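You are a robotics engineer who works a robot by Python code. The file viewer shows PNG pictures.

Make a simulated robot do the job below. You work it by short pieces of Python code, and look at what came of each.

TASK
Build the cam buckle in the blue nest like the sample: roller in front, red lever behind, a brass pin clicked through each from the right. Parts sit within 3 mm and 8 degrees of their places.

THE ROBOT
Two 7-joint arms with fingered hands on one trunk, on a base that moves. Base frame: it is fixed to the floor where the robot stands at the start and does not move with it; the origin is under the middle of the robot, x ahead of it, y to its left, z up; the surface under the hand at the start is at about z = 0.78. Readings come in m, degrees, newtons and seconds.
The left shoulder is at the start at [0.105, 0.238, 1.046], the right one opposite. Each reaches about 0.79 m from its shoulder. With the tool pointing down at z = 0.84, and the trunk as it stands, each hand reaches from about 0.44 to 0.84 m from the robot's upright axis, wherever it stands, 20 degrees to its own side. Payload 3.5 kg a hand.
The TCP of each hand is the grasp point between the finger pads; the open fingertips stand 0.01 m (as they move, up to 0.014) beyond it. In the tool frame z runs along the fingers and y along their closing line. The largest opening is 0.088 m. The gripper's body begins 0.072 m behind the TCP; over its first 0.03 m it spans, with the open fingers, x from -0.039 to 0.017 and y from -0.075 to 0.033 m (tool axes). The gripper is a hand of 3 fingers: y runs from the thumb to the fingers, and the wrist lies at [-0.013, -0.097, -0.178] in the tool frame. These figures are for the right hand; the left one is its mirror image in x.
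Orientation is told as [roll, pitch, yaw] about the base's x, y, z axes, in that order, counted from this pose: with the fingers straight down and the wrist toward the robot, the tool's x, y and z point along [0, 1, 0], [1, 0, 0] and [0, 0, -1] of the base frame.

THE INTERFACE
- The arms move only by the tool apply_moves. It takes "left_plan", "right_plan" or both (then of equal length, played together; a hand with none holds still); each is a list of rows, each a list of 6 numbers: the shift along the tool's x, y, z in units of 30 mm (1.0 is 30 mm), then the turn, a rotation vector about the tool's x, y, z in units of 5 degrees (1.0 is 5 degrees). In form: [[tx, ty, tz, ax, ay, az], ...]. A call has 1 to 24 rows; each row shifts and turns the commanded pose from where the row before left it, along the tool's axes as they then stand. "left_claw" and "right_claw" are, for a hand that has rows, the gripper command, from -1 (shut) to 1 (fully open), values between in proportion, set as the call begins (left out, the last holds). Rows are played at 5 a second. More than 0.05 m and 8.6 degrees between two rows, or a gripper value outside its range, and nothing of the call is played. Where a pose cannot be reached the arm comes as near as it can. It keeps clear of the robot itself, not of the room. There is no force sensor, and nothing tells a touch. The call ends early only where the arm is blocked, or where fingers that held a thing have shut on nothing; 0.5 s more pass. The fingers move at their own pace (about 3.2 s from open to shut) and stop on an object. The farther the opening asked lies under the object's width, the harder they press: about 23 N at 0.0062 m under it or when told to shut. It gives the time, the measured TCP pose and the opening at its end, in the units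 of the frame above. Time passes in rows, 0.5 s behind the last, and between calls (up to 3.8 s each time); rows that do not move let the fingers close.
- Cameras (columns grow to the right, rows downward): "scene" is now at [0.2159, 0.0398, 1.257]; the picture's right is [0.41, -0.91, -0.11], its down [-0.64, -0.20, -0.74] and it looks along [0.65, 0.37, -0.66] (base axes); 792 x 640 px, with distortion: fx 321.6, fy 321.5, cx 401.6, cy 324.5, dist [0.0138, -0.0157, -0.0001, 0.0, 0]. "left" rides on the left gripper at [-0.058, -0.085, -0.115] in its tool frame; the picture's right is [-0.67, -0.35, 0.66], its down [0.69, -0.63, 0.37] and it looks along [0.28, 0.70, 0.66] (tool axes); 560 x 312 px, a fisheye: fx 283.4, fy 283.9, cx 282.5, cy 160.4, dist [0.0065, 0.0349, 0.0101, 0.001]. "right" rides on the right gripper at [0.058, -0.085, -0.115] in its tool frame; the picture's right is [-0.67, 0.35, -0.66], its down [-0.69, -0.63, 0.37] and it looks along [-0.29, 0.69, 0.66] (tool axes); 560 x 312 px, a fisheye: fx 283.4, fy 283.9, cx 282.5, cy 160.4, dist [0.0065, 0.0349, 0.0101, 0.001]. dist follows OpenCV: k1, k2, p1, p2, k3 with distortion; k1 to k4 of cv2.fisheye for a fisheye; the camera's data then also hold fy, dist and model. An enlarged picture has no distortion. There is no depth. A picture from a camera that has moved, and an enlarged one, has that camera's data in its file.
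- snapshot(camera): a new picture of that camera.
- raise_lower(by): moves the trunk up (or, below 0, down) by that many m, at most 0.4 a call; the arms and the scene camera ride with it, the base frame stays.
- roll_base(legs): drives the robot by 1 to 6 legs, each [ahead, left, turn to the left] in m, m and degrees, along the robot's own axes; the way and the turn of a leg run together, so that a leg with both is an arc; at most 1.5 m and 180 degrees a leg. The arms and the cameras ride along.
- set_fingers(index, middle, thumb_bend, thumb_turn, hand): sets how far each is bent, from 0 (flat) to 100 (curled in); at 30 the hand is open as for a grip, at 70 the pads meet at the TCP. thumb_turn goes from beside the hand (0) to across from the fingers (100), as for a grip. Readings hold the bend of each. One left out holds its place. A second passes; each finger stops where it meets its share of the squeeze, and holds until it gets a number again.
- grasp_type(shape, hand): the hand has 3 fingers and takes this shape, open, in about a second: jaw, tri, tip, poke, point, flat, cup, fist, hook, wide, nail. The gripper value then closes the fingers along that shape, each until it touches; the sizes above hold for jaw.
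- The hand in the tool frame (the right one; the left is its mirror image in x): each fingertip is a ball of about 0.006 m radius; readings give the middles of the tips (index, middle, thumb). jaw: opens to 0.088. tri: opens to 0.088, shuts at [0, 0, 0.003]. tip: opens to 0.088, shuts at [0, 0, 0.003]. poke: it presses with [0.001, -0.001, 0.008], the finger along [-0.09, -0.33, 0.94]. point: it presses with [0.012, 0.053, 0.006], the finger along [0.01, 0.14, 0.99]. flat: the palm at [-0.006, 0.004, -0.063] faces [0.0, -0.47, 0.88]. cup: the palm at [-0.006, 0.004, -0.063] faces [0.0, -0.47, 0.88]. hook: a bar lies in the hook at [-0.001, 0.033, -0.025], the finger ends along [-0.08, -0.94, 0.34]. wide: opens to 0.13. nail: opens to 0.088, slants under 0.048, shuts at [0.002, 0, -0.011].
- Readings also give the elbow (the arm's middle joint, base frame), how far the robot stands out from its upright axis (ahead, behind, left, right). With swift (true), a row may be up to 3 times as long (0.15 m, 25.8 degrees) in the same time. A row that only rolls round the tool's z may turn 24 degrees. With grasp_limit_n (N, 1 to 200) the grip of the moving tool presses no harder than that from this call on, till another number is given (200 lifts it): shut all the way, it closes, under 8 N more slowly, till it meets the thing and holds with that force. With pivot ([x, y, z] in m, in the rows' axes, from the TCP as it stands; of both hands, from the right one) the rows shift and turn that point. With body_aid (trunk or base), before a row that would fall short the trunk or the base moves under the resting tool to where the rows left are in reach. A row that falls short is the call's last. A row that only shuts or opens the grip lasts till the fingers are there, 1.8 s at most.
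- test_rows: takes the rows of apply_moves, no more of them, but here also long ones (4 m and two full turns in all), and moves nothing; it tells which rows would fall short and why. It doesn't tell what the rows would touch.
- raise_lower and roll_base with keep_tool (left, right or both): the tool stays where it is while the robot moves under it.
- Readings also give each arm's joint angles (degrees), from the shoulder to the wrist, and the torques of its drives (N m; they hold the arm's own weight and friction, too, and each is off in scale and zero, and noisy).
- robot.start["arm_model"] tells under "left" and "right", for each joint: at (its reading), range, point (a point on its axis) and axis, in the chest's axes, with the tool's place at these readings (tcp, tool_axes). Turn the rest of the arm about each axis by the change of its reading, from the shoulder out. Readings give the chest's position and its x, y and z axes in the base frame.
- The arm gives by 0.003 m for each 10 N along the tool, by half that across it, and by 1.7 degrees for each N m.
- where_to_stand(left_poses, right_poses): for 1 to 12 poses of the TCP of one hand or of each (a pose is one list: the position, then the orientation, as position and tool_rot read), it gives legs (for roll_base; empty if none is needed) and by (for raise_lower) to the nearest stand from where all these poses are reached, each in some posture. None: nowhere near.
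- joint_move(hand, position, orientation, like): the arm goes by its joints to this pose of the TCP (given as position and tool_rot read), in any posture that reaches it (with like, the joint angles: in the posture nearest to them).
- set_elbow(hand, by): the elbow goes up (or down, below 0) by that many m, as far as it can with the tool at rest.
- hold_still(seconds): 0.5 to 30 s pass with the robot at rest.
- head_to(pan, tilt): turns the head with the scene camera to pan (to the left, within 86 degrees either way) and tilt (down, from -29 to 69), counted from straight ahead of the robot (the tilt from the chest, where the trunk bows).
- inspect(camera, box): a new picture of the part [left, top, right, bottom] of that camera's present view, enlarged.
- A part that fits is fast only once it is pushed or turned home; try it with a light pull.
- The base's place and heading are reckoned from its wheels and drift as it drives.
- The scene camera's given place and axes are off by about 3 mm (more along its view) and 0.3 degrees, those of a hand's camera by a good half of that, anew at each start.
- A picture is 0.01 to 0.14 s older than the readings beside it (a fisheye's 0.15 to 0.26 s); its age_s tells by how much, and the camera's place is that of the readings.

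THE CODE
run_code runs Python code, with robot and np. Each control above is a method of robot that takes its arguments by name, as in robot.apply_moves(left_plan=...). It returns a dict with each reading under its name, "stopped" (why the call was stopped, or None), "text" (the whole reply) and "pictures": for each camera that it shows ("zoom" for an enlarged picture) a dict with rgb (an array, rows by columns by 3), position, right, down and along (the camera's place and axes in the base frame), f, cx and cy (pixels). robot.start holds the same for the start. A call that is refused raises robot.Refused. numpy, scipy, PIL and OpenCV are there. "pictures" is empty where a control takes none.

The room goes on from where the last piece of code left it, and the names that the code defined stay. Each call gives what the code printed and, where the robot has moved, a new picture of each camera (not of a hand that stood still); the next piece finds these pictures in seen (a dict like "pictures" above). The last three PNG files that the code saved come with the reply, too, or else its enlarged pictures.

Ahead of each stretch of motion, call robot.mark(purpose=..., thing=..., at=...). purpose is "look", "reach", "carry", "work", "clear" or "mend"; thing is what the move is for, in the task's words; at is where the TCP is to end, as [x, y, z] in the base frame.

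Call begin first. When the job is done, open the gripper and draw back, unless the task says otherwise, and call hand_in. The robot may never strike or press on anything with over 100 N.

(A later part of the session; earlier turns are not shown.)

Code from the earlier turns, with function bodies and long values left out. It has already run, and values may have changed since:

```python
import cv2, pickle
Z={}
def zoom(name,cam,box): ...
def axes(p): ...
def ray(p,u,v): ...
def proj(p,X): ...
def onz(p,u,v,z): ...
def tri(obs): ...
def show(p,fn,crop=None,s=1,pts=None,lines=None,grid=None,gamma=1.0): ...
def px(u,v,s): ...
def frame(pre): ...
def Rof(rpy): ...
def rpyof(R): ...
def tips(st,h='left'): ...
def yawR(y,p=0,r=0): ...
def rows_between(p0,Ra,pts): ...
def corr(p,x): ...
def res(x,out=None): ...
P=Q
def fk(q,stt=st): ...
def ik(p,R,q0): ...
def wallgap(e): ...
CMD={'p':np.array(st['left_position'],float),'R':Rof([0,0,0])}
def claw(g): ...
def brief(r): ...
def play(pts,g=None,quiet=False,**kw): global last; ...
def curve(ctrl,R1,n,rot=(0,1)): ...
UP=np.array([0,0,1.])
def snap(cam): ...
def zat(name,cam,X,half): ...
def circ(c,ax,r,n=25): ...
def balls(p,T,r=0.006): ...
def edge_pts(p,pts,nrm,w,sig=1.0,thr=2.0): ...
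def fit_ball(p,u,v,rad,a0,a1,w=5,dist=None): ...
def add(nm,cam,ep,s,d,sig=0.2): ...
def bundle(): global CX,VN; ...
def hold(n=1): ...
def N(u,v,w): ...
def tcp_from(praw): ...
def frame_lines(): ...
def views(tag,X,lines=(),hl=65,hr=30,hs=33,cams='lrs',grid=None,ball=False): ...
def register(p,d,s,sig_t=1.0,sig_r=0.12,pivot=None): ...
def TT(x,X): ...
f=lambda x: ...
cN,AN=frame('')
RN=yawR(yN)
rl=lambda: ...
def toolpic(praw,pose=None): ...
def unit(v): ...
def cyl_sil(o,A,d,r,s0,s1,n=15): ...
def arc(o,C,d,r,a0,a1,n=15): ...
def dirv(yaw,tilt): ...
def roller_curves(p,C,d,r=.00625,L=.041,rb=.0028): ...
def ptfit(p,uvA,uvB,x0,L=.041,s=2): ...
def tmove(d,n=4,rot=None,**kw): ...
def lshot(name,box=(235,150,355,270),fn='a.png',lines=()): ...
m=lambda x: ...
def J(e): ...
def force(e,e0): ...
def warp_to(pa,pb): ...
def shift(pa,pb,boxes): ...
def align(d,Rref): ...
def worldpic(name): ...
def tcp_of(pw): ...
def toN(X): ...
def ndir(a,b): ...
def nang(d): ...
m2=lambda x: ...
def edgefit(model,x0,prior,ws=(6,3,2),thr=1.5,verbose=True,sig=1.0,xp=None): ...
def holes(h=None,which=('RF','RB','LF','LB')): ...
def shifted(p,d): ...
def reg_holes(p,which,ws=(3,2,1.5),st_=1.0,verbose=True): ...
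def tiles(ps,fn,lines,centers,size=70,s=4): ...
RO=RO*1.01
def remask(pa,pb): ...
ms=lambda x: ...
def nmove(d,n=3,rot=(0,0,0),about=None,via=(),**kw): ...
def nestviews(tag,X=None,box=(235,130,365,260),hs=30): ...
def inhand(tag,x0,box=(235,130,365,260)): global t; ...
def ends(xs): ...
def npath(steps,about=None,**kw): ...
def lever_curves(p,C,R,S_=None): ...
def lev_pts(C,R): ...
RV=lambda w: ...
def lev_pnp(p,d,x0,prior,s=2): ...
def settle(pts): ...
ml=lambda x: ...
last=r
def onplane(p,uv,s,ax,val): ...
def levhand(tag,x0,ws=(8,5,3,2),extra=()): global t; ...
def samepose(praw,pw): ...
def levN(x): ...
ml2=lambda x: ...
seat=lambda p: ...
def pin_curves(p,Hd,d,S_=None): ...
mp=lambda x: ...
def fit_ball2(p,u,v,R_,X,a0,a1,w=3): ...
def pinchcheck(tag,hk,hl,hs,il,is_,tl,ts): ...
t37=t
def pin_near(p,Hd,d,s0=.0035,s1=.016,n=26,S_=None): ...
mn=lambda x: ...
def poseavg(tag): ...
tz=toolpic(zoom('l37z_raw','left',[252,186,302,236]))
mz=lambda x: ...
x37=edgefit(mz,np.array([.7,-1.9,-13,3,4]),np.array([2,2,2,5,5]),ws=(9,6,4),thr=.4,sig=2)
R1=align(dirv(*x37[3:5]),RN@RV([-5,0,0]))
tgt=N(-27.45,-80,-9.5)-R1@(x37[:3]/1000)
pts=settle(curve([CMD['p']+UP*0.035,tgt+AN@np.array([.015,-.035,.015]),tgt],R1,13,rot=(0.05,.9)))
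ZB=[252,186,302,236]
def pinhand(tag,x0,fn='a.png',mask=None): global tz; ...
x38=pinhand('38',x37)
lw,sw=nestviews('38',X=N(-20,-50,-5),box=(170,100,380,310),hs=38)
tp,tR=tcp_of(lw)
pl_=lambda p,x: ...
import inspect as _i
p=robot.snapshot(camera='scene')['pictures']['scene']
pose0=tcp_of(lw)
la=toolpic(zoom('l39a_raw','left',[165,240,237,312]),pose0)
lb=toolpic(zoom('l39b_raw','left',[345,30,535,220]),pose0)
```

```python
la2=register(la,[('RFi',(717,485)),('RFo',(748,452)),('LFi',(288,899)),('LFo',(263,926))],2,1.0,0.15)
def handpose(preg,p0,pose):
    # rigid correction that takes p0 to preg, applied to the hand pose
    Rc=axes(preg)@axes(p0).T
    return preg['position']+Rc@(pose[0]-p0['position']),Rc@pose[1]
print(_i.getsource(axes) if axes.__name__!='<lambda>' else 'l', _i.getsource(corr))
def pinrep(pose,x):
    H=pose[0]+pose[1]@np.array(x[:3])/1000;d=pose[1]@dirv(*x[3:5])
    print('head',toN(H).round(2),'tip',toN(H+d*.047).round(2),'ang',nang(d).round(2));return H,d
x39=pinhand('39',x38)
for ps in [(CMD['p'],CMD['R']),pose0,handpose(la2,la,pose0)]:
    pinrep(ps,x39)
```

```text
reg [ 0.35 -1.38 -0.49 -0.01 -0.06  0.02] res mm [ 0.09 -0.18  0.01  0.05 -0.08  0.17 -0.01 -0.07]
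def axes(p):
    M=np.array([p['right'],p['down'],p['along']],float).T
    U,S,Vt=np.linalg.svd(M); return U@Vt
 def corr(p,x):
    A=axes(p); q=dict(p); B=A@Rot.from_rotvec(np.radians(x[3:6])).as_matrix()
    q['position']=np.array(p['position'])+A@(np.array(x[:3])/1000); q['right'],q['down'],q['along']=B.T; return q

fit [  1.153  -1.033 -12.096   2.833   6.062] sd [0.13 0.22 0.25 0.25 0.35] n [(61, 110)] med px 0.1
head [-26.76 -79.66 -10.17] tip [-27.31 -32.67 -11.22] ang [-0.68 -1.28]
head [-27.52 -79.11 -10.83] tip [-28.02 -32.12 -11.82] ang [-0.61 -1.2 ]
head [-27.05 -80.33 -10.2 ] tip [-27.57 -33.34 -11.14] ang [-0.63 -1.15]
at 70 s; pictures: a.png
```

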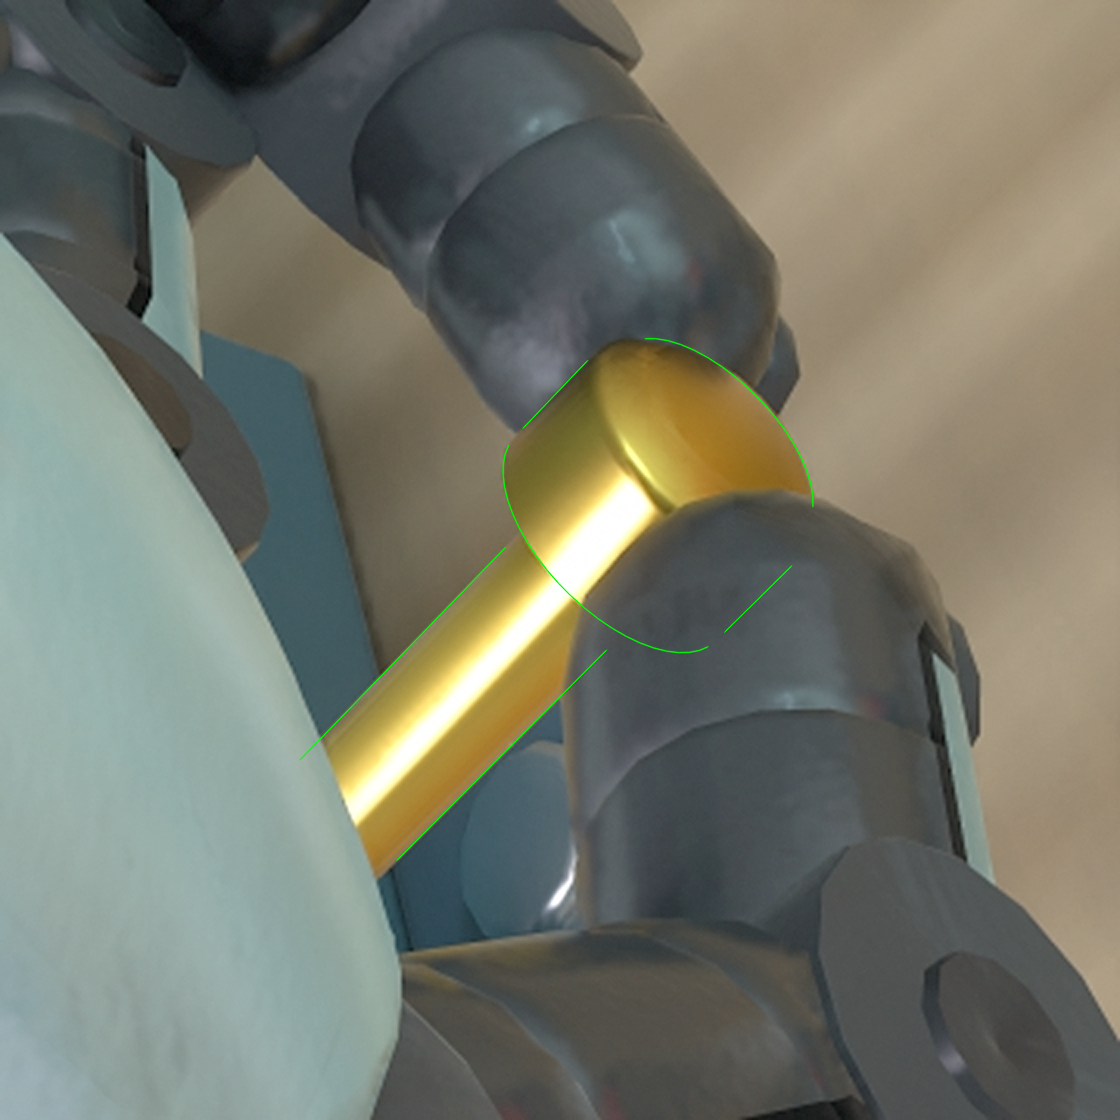

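```python
e0=last
robot.mark(purpose='work',thing='brass pin',at=[float(a) for a in CMD['p']+AN@np.array([-.25,46,1])/1000])
r_=(1.2,0,-.6)
npath([(-.1,3,.6,.7,0,-.35),(-.25,6,1,*r_),(-.25,8.3,1,*r_),(-.25,10,1,*r_),(-.25,11.3,1,*r_),(-.25,11.3,1,*r_)],about=x39[:3])
print('F',(AN.T@force(last,e0)[:3]).round(1))
x40=pinhand('40',x39)
lw,sw=nestviews('40',N(-20,-40,0),box=(170,100,380,310))
pose=tcp_of(lw);H,d=pinrep(pose,x40)
show(lw,'b.png',s=2,gamma=.7,lines=frame_lines()+pin_curves(lw,H,d))
show(sw,'c.png',s=1.5,gamma=.7,lines=frame_lines()+pin_curves(sw,H,d))
```

```text
stopped None t 70.8 pos [0.5735, 0.2146, 0.8131] rot [5.6, -5.3, -9.3] gap 0.0058 bend [75.0, 100.0, 50.0, 100.0]
 cmd [0.5739 0.214  0.8142] [ 5.72 -5.21 -9.35] err mm [-0.4  0.6 -1.1]
 tips [[-0.0027, 0.0068, -0.011], [0.0074, -0.0016, -0.0489], [-0.0024, -0.01, -0.011]] elbow [0.2854, 0.4544, 0.9555] wall 0.108
 q [30.2, 73.8, -20.7, 135.6, 63.7, -86.9, 76.0] tau [5.34, 7.75, 6.82, 1.28, -0.4, 0.19, 0.02] chest [0.1482, -0.0584, 1.0528] base [0.0954, -0.061, 0.0]
F [ 0.6  0.  -0.3]
fit [  2.114   0.64  -10.184   4.09    8.51 ] sd [0.16 0.27 0.31 0.34 0.44] n [(62, 110)] med px 0.27
head [-25.25 -66.99 -11.06] tip [-24.2  -20.05 -13.1 ] ang [ 1.29 -2.5 ]
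at 71 s; pictures: scene, left, a.png, b.png, c.png
```

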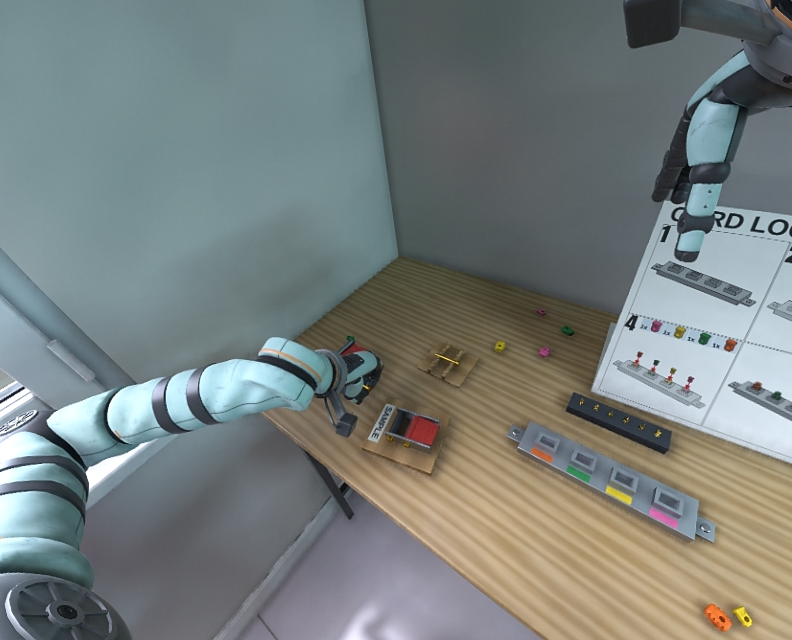

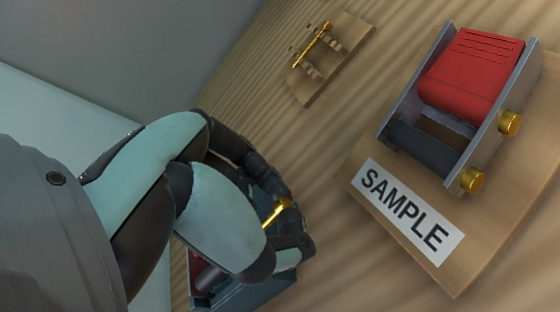

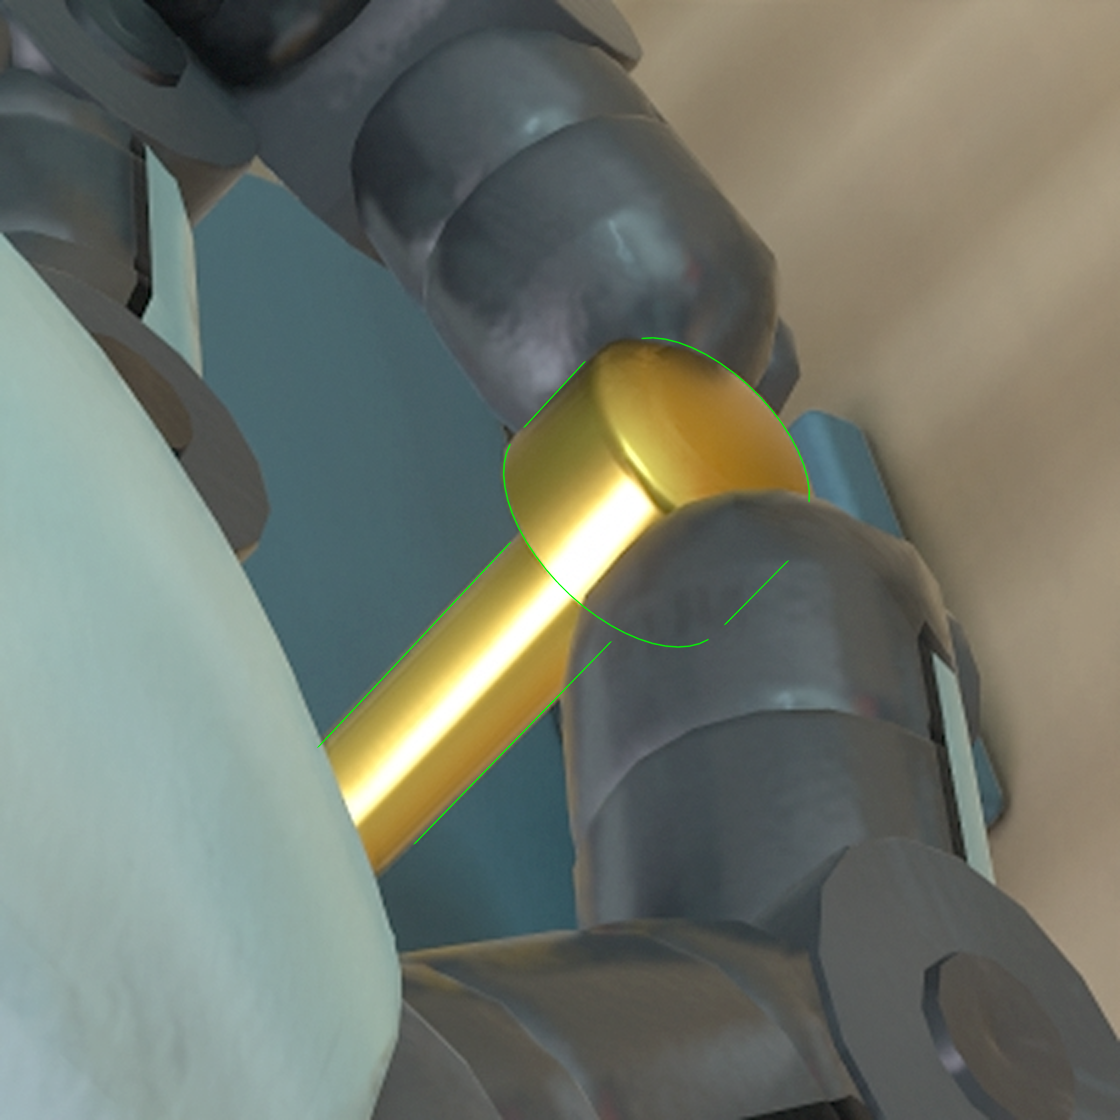

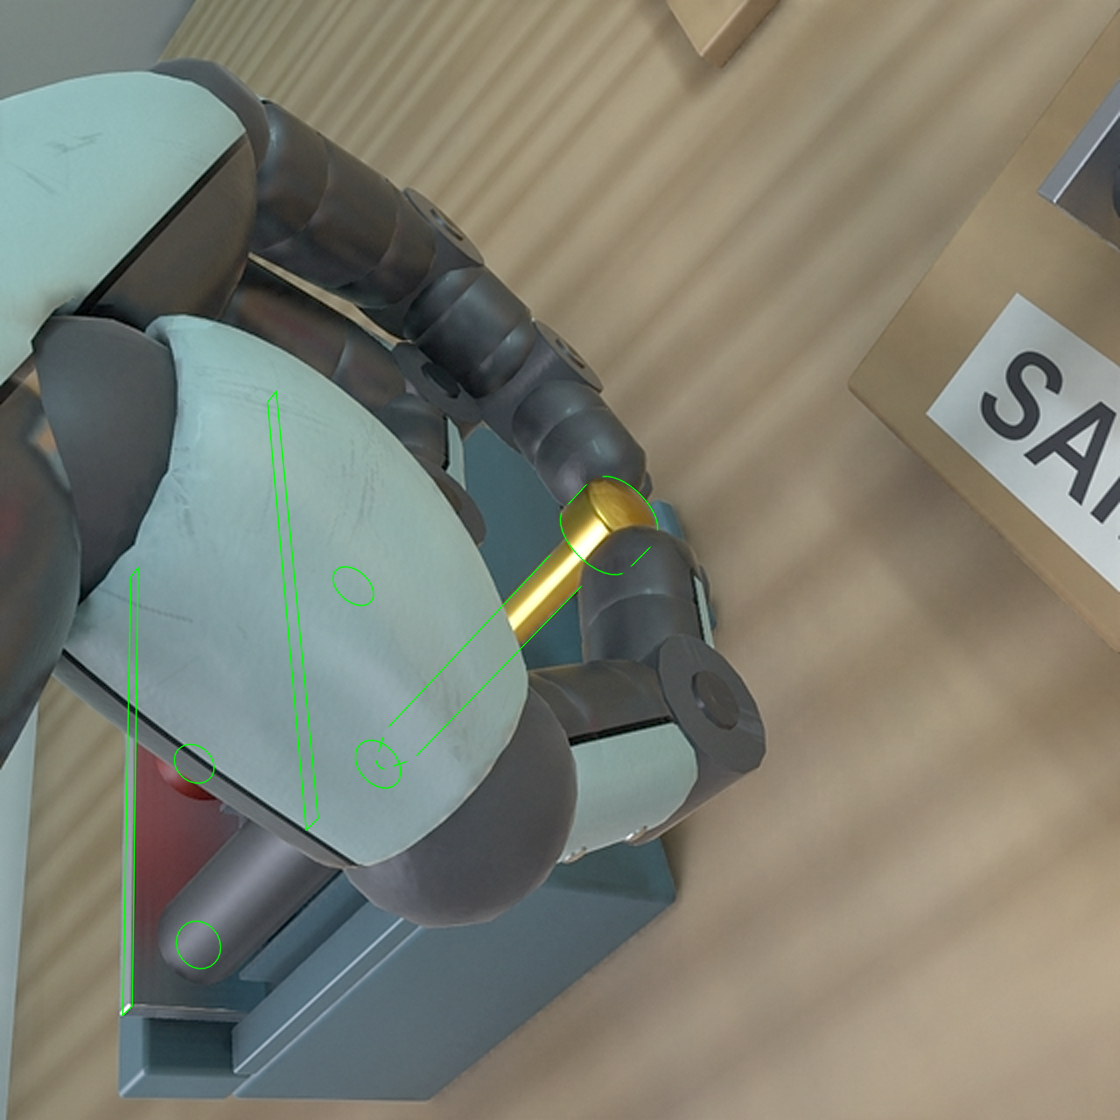

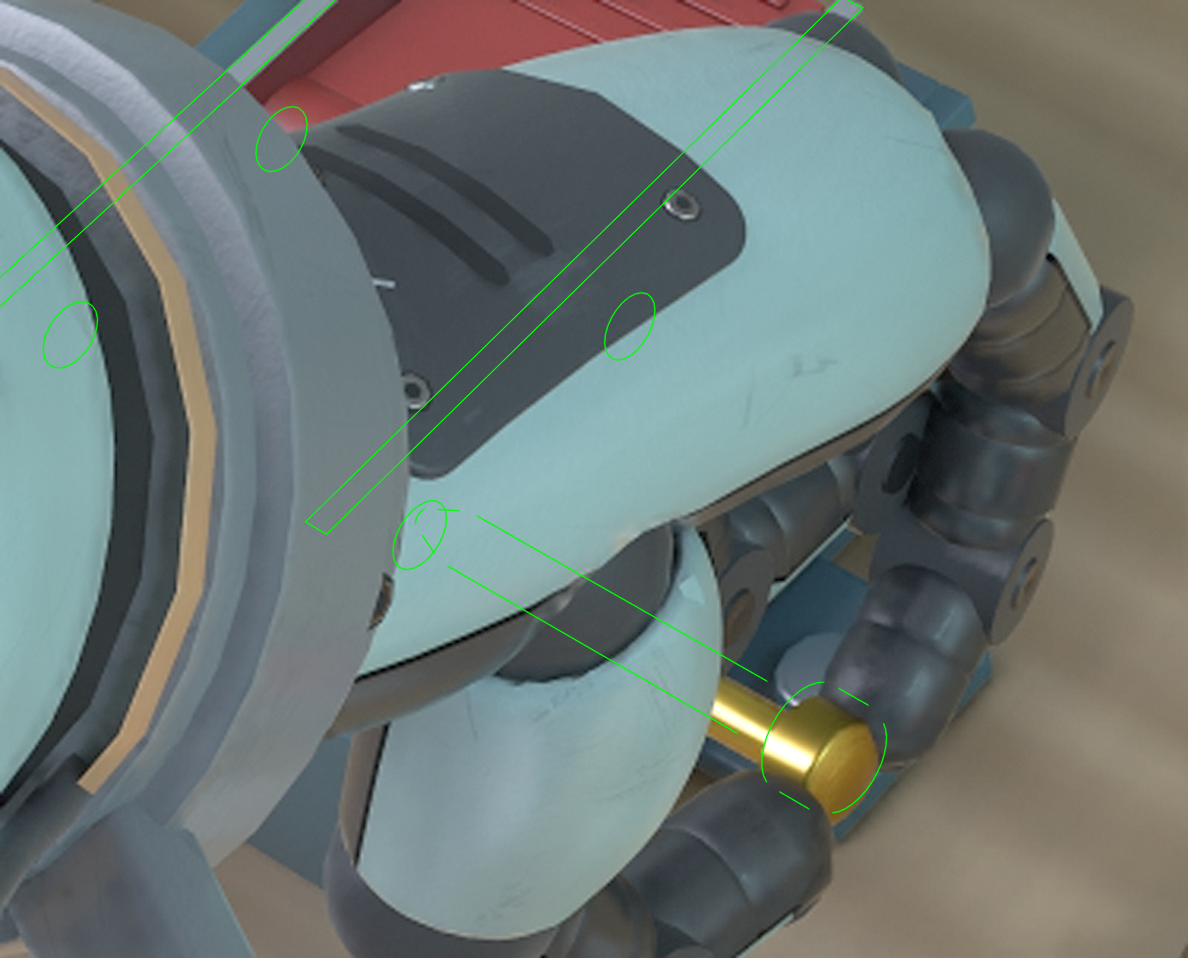

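```python
def goldm(p):
    a=p['rgb'].astype(float);return np.clip(((a[...,0]+a[...,1])/2-a[...,2]-25)/25,0,1)+0*a[...,0]
def pshift(a,b,boxes=((260,175,400,250),(200,300,270,380),(260,80,380,160),(300,260,440,440))):
    out=[]
    for x0,y0,x1,y1 in boxes:
        A=cv2.GaussianBlur(a['rgb'].astype(np.float32).mean(2),(0,0),1.5);B=cv2.GaussianBlur(b['rgb'].astype(np.float32).mean(2),(0,0),1.5)
        m=40;r=cv2.matchTemplate(B[y0-m:y1+m,x0-m:x1+m],A[y0:y1,x0:x1],cv2.TM_CCOEFF_NORMED);j,i=np.unravel_index(r.argmax(),r.shape)
        out.append((int(i-m),int(j-m),round(float(r.max()),2)))
    print('shift px (15 px = 1 mm) head, shaft, index, thumb',out)
pshift(Z['tz39'],Z['tz40'])
show(tz,'a.png',s=2,gamma=.7,lines=mz(x39)[0][1])
H,d=pinrep(pose,x39)
show(sw,'c.png',s=1.5,gamma=.7,lines=frame_lines()+pin_curves(sw,H,d))
```

```text
shift px (15 px = 1 mm) head, shaft, index, thumb [(0, 0, 0.99), (6, -6, 1.0), (0, 0, 0.98), (0, 0, 1.0)]
head [-27.02 -68.23  -9.41] tip [-27.15 -21.23  -9.56] ang [-0.16 -0.18]
at 71 s; pictures: a.png, c.png
```

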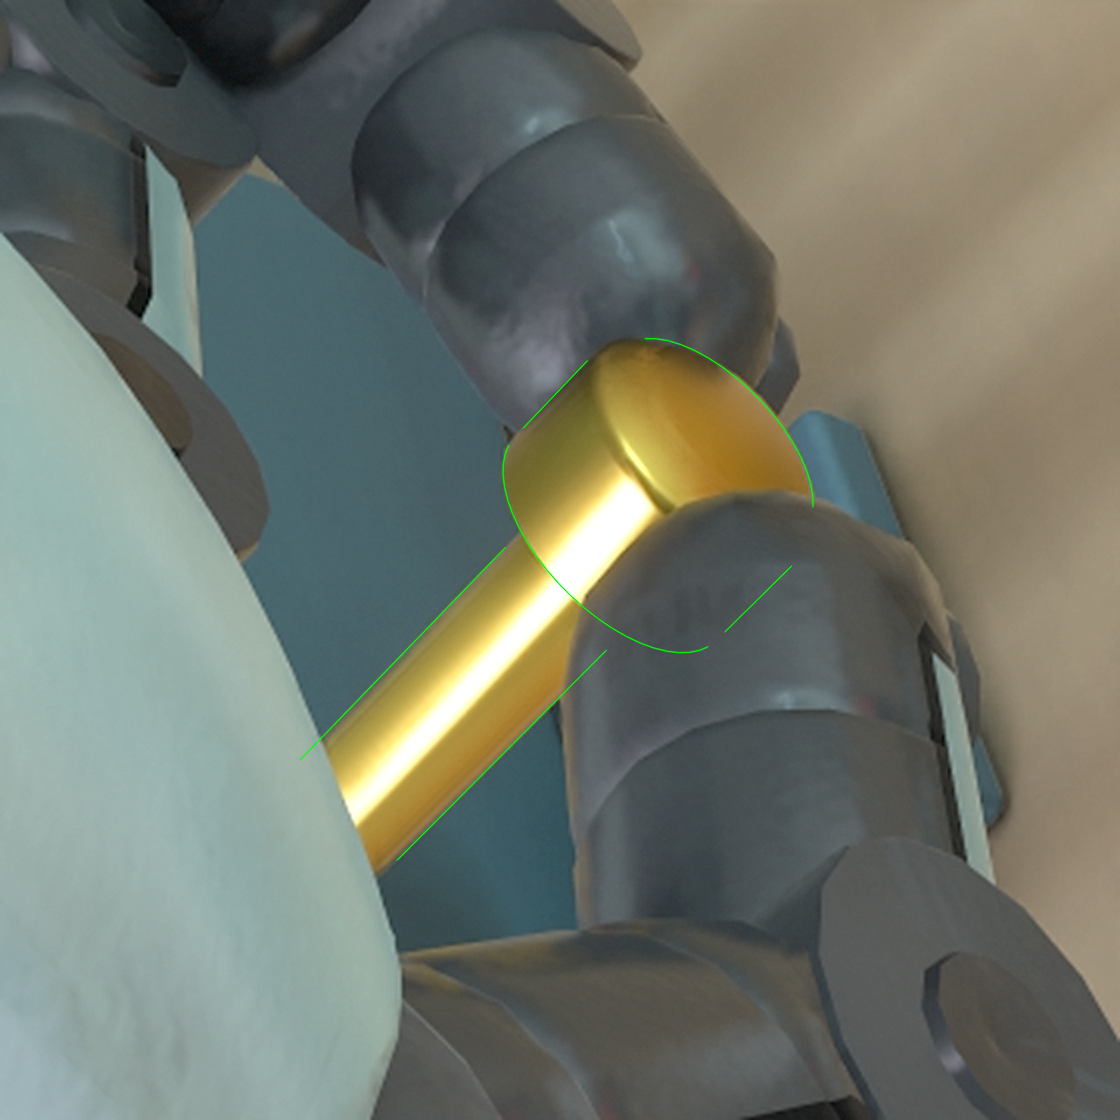

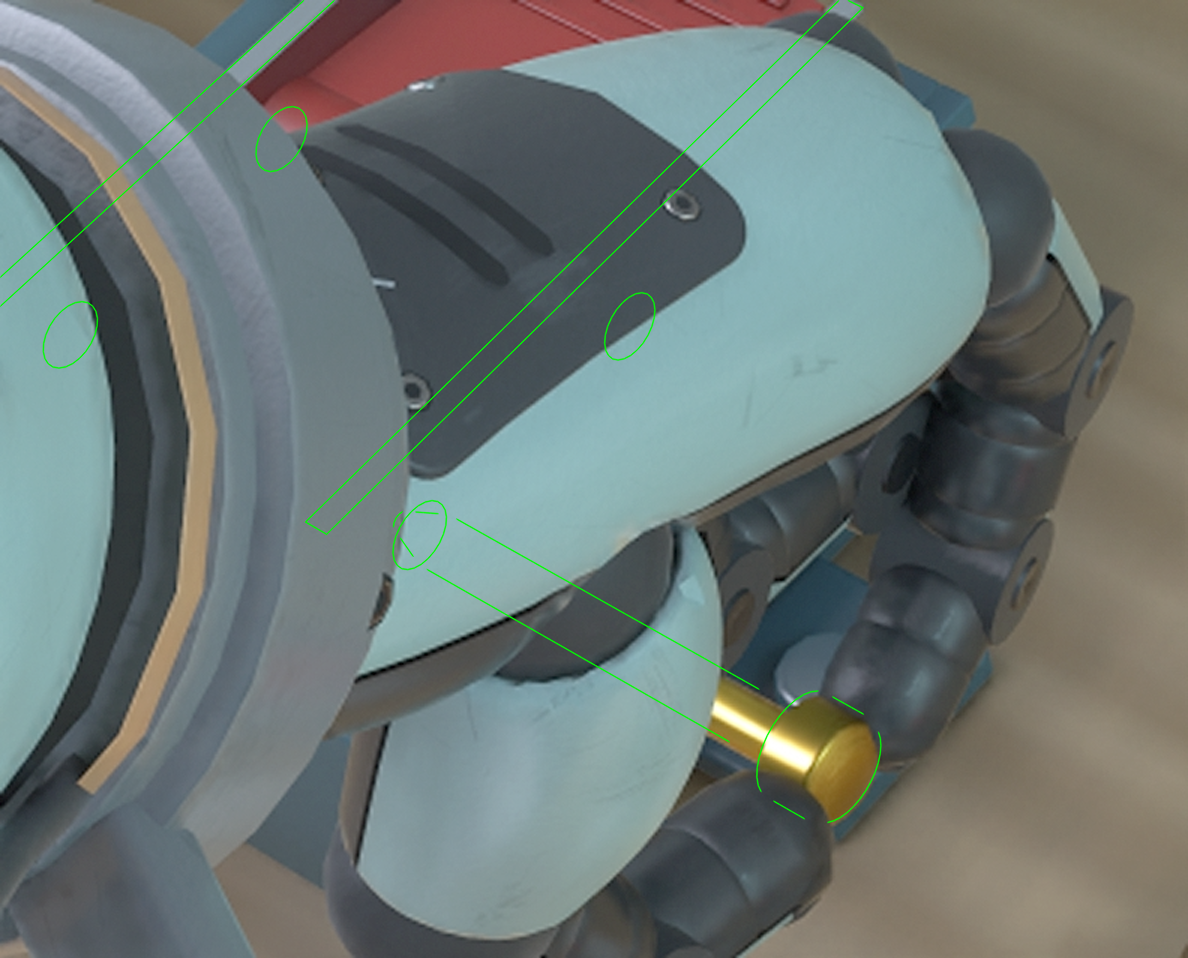

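```python
def chk(tag,ref,x,views=True,X=None):
    global lw,sw,pose,H,d,tz
    print('F',(AN.T@force(last,e0)[:3]).round(1))
    tz=toolpic(zoom('l'+tag+'z_raw','left',ZB));Z['tz'+tag]=tz;pshift(Z['tz'+ref],tz)
    show(tz,'a.png',s=1.5,gamma=.7,lines=pin_curves(tz,np.array(x[:3])/1000,dirv(*x[3:5])))
    lw,sw=nestviews(tag,N(-20,-30,0) if X is None else X,box=(170,100,380,310),hs=36)
    pose=tcp_of(lw);H,d=pinrep(pose,x)
    if views:
        show(lw,'b.png',s=2,gamma=.7,lines=frame_lines()+pin_curves(lw,H,d)+seat(lw))
        show(sw,'c.png',s=1.5,gamma=.7,lines=frame_lines()+pin_curves(sw,H,d))
npath([(0,1.7,0),(0,3.4,0),(0,5,0),(0,5,0)],quiet=True)
chk('41','39',x39)
```

```text
F [ 0.3  0.2 -0. ]
shift px (15 px = 1 mm) head, shaft, index, thumb [(-1, 1, 0.98), (10, -6, 1.0), (0, 0, 0.94), (1, 0, 1.0)]
head [-27.21 -63.4   -8.95] tip [-27.37 -16.4   -9.11] ang [-0.19 -0.2 ]
at 72 s; pictures: scene, left, a.png, b.png, c.png
```

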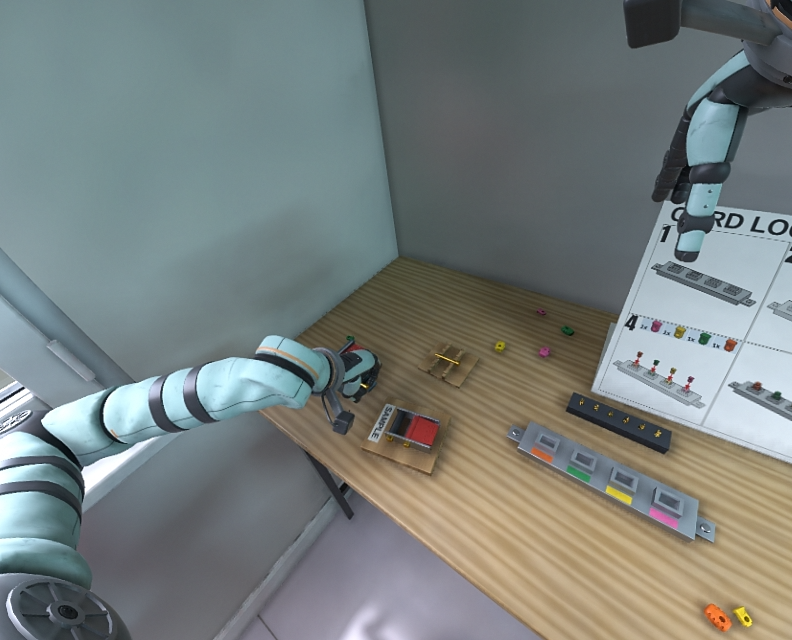

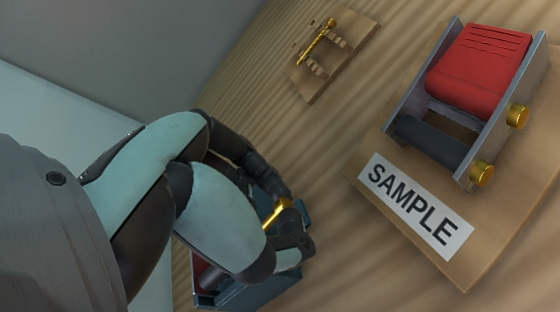

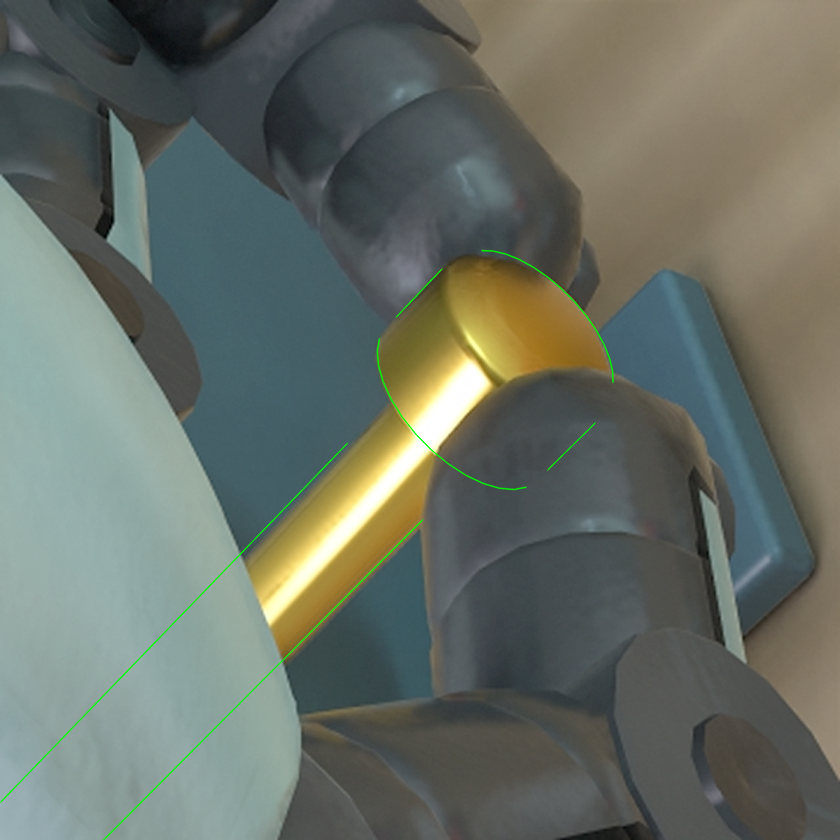

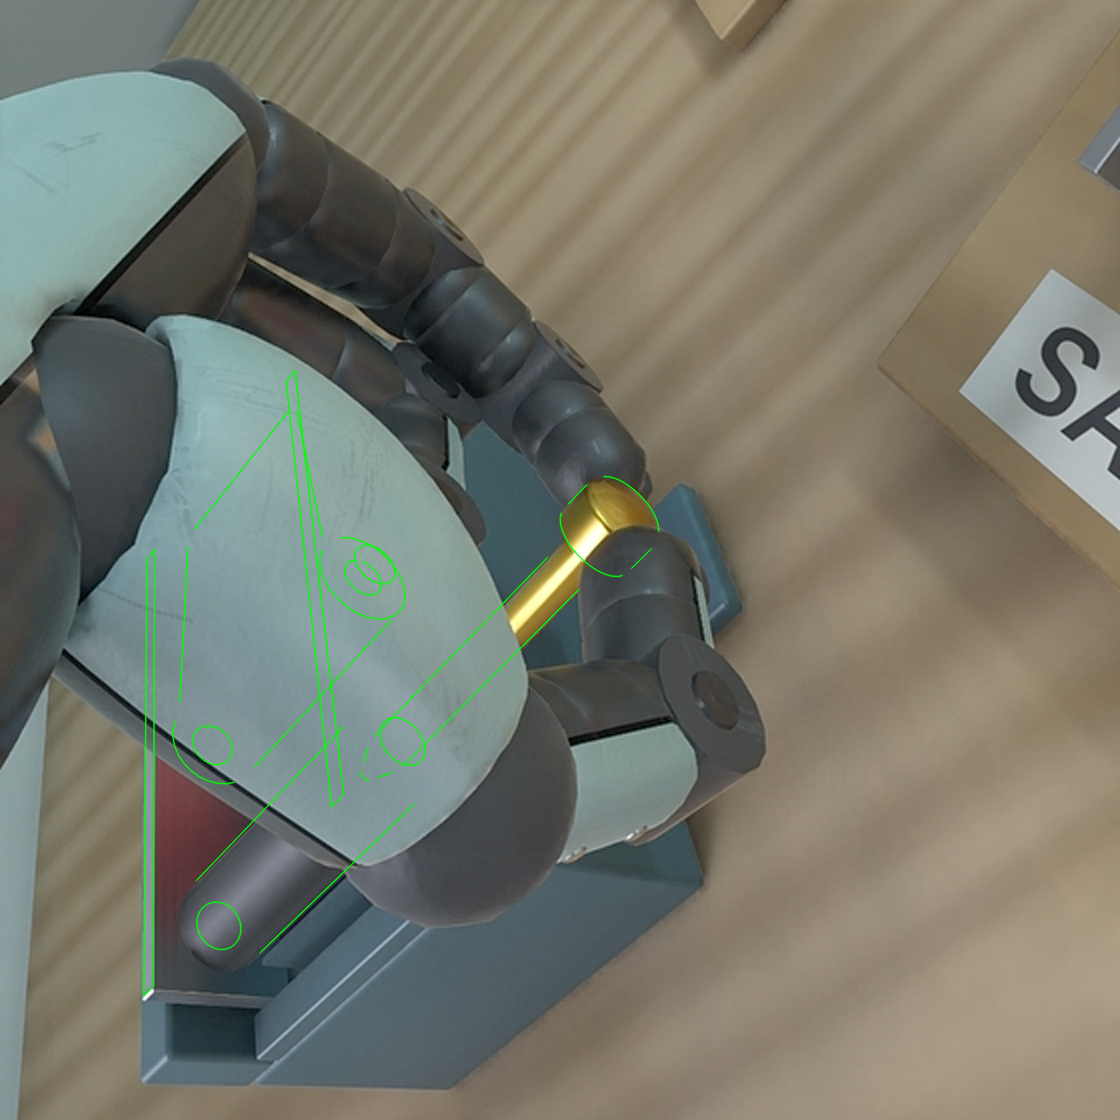

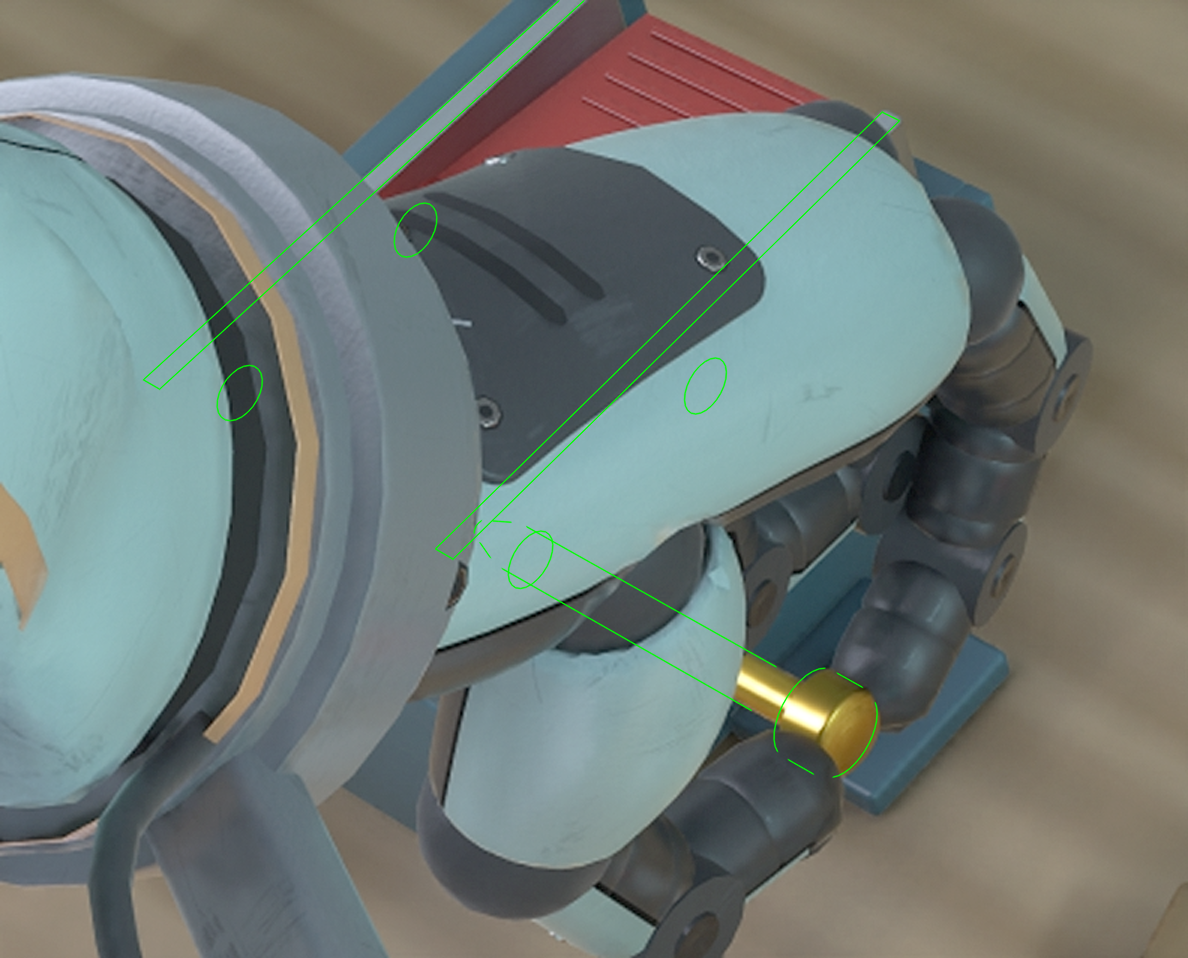

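```python
npath([(-.3,3,-.5),(-.4,7,-.7),(-.4,11,-.7),(-.4,15,-.7),(-.4,19,-.7),(-.4,22,-.7),(-.4,22,-.7)],quiet=True)
chk('42','39',x39)
```

```text
F [ 2.   3.9 -1. ]
shift px (15 px = 1 mm) head, shaft, index, thumb [(10, -9, 0.93), (25, -24, 0.99), (-2, -1, 0.62), (6, -4, 0.99)]
head [-27.4  -41.54  -9.87] tip [-27.45   5.46  -9.9 ] ang [-0.06 -0.05]
at 73 s; pictures: scene, left, a.png, b.png, c.png
```

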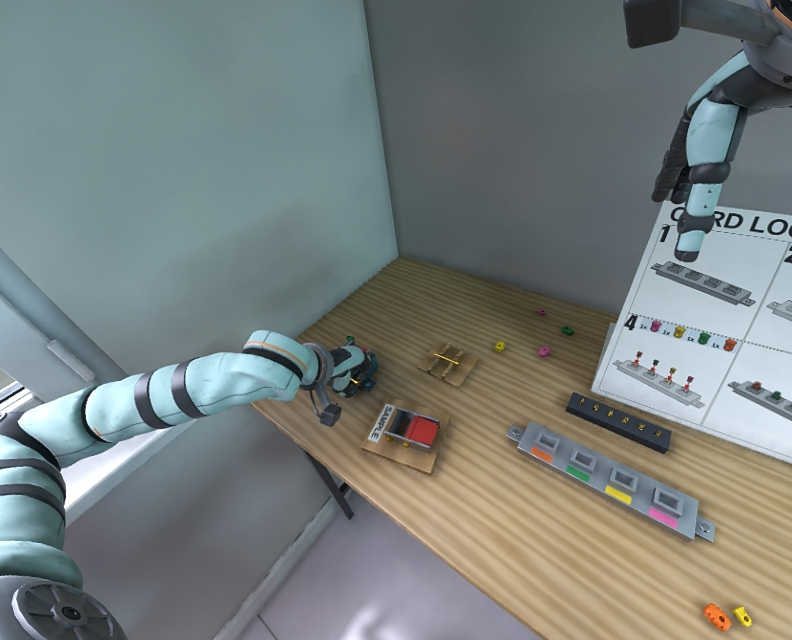

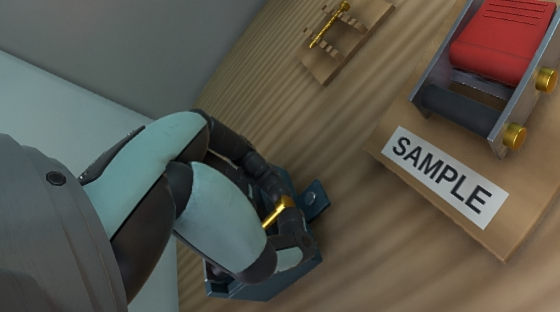

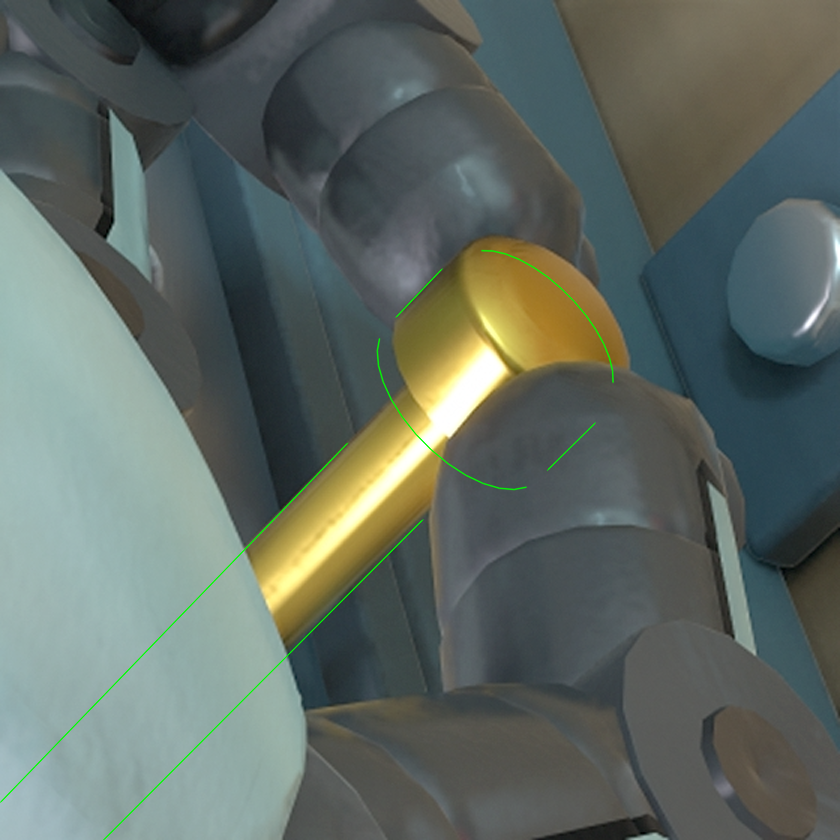

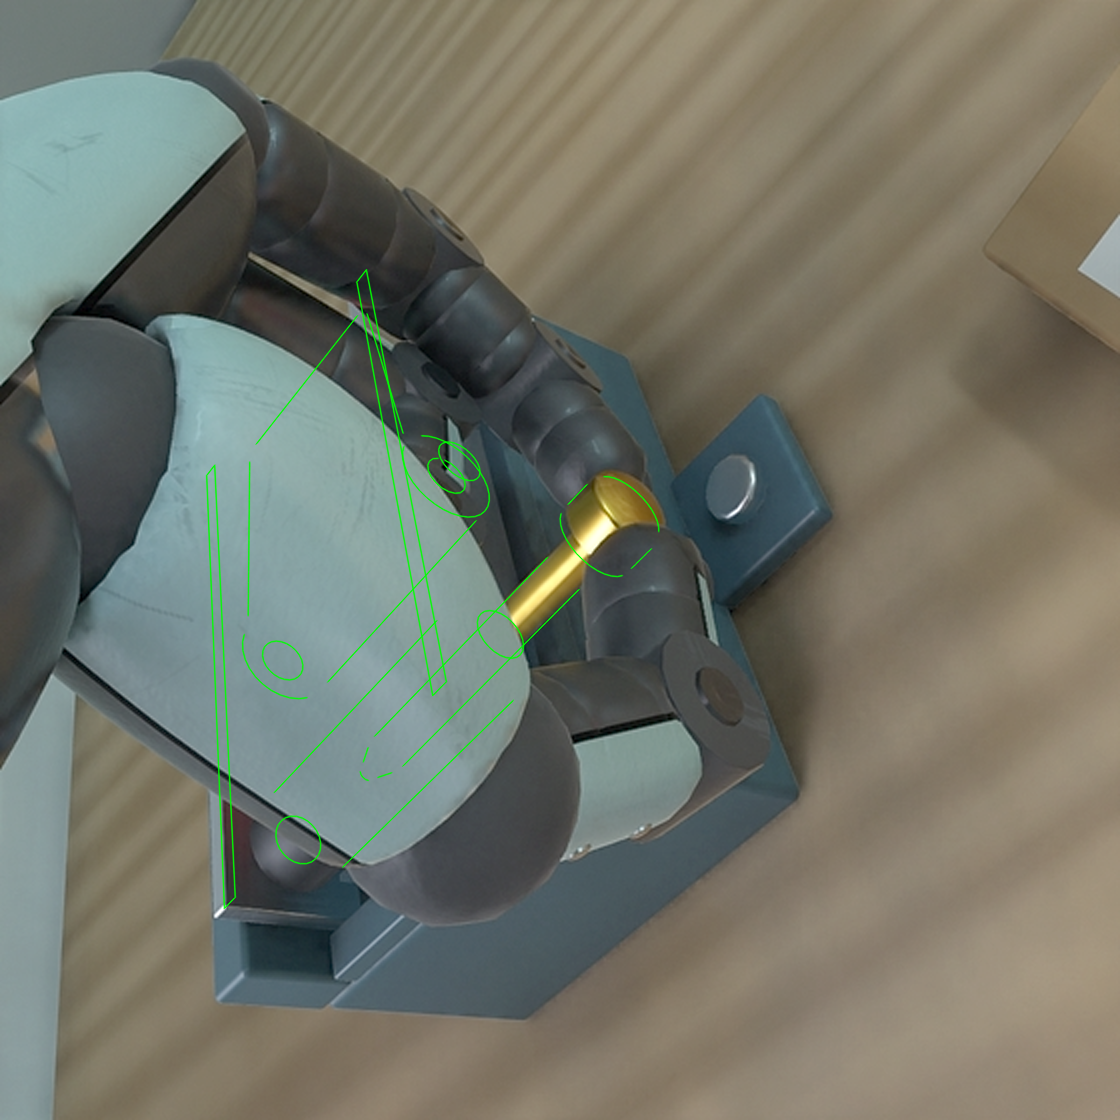

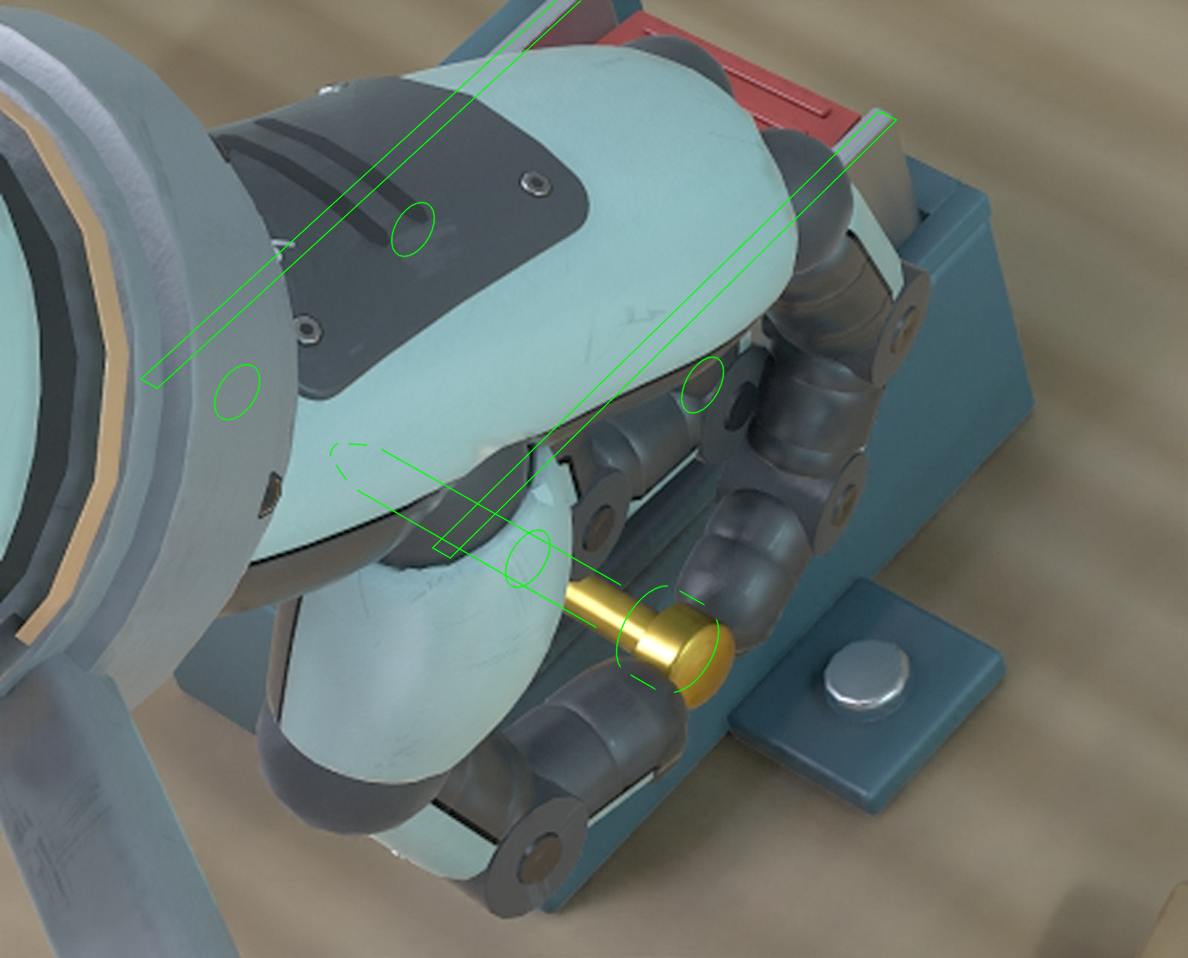

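```python
brief(last)
la=toolpic(zoom('l42a_raw','left',[190,225,270,305]),pose)
show(la,'a.png',s=2,gamma=.6,lines=frame_lines()+roller_curves(la,N(-27.45,-.2,-9.5),ndir(0,0),*RO))
sa=zat('s42a','scene',N(-25,-38,-10),16)
show(sa,'b.png',s=1.5,gamma=.7,lines=frame_lines()+pin_curves(sa,N(-27.45,-43.2,-9.5),ndir(0,0)))
sb=zat('s42b','scene',N(33,0,-3),22)
show(sb,'c.png',s=1.5,gamma=.7,lines=frame_lines())
```

```text
stopped None t 73.2 pos [0.5796, 0.2402, 0.8134] rot [5.8, -5.2, -9.4] gap 0.0059 bend [75.0, 100.0, 50.0, 100.0]
 cmd [0.5793 0.2405 0.8135] [ 5.72 -5.21 -9.35] err mm [ 0.3 -0.3 -0.1]
 tips [[-0.0027, 0.0068, -0.011], [0.0074, -0.0016, -0.0489], [-0.0029, -0.0109, -0.0118]] elbow [0.2676, 0.4623, 0.9732] wall 0.104
 q [25.5, 77.6, -16.6, 133.0, 63.9, -79.3, 70.5] tau [4.68, 9.4, 7.39, -0.53, -1.0, -0.42, -0.03] chest [0.1481, -0.059, 1.0528] base [0.0954, -0.0611, 0.0]
at 73 s; pictures: a.png, b.png, c.png
```

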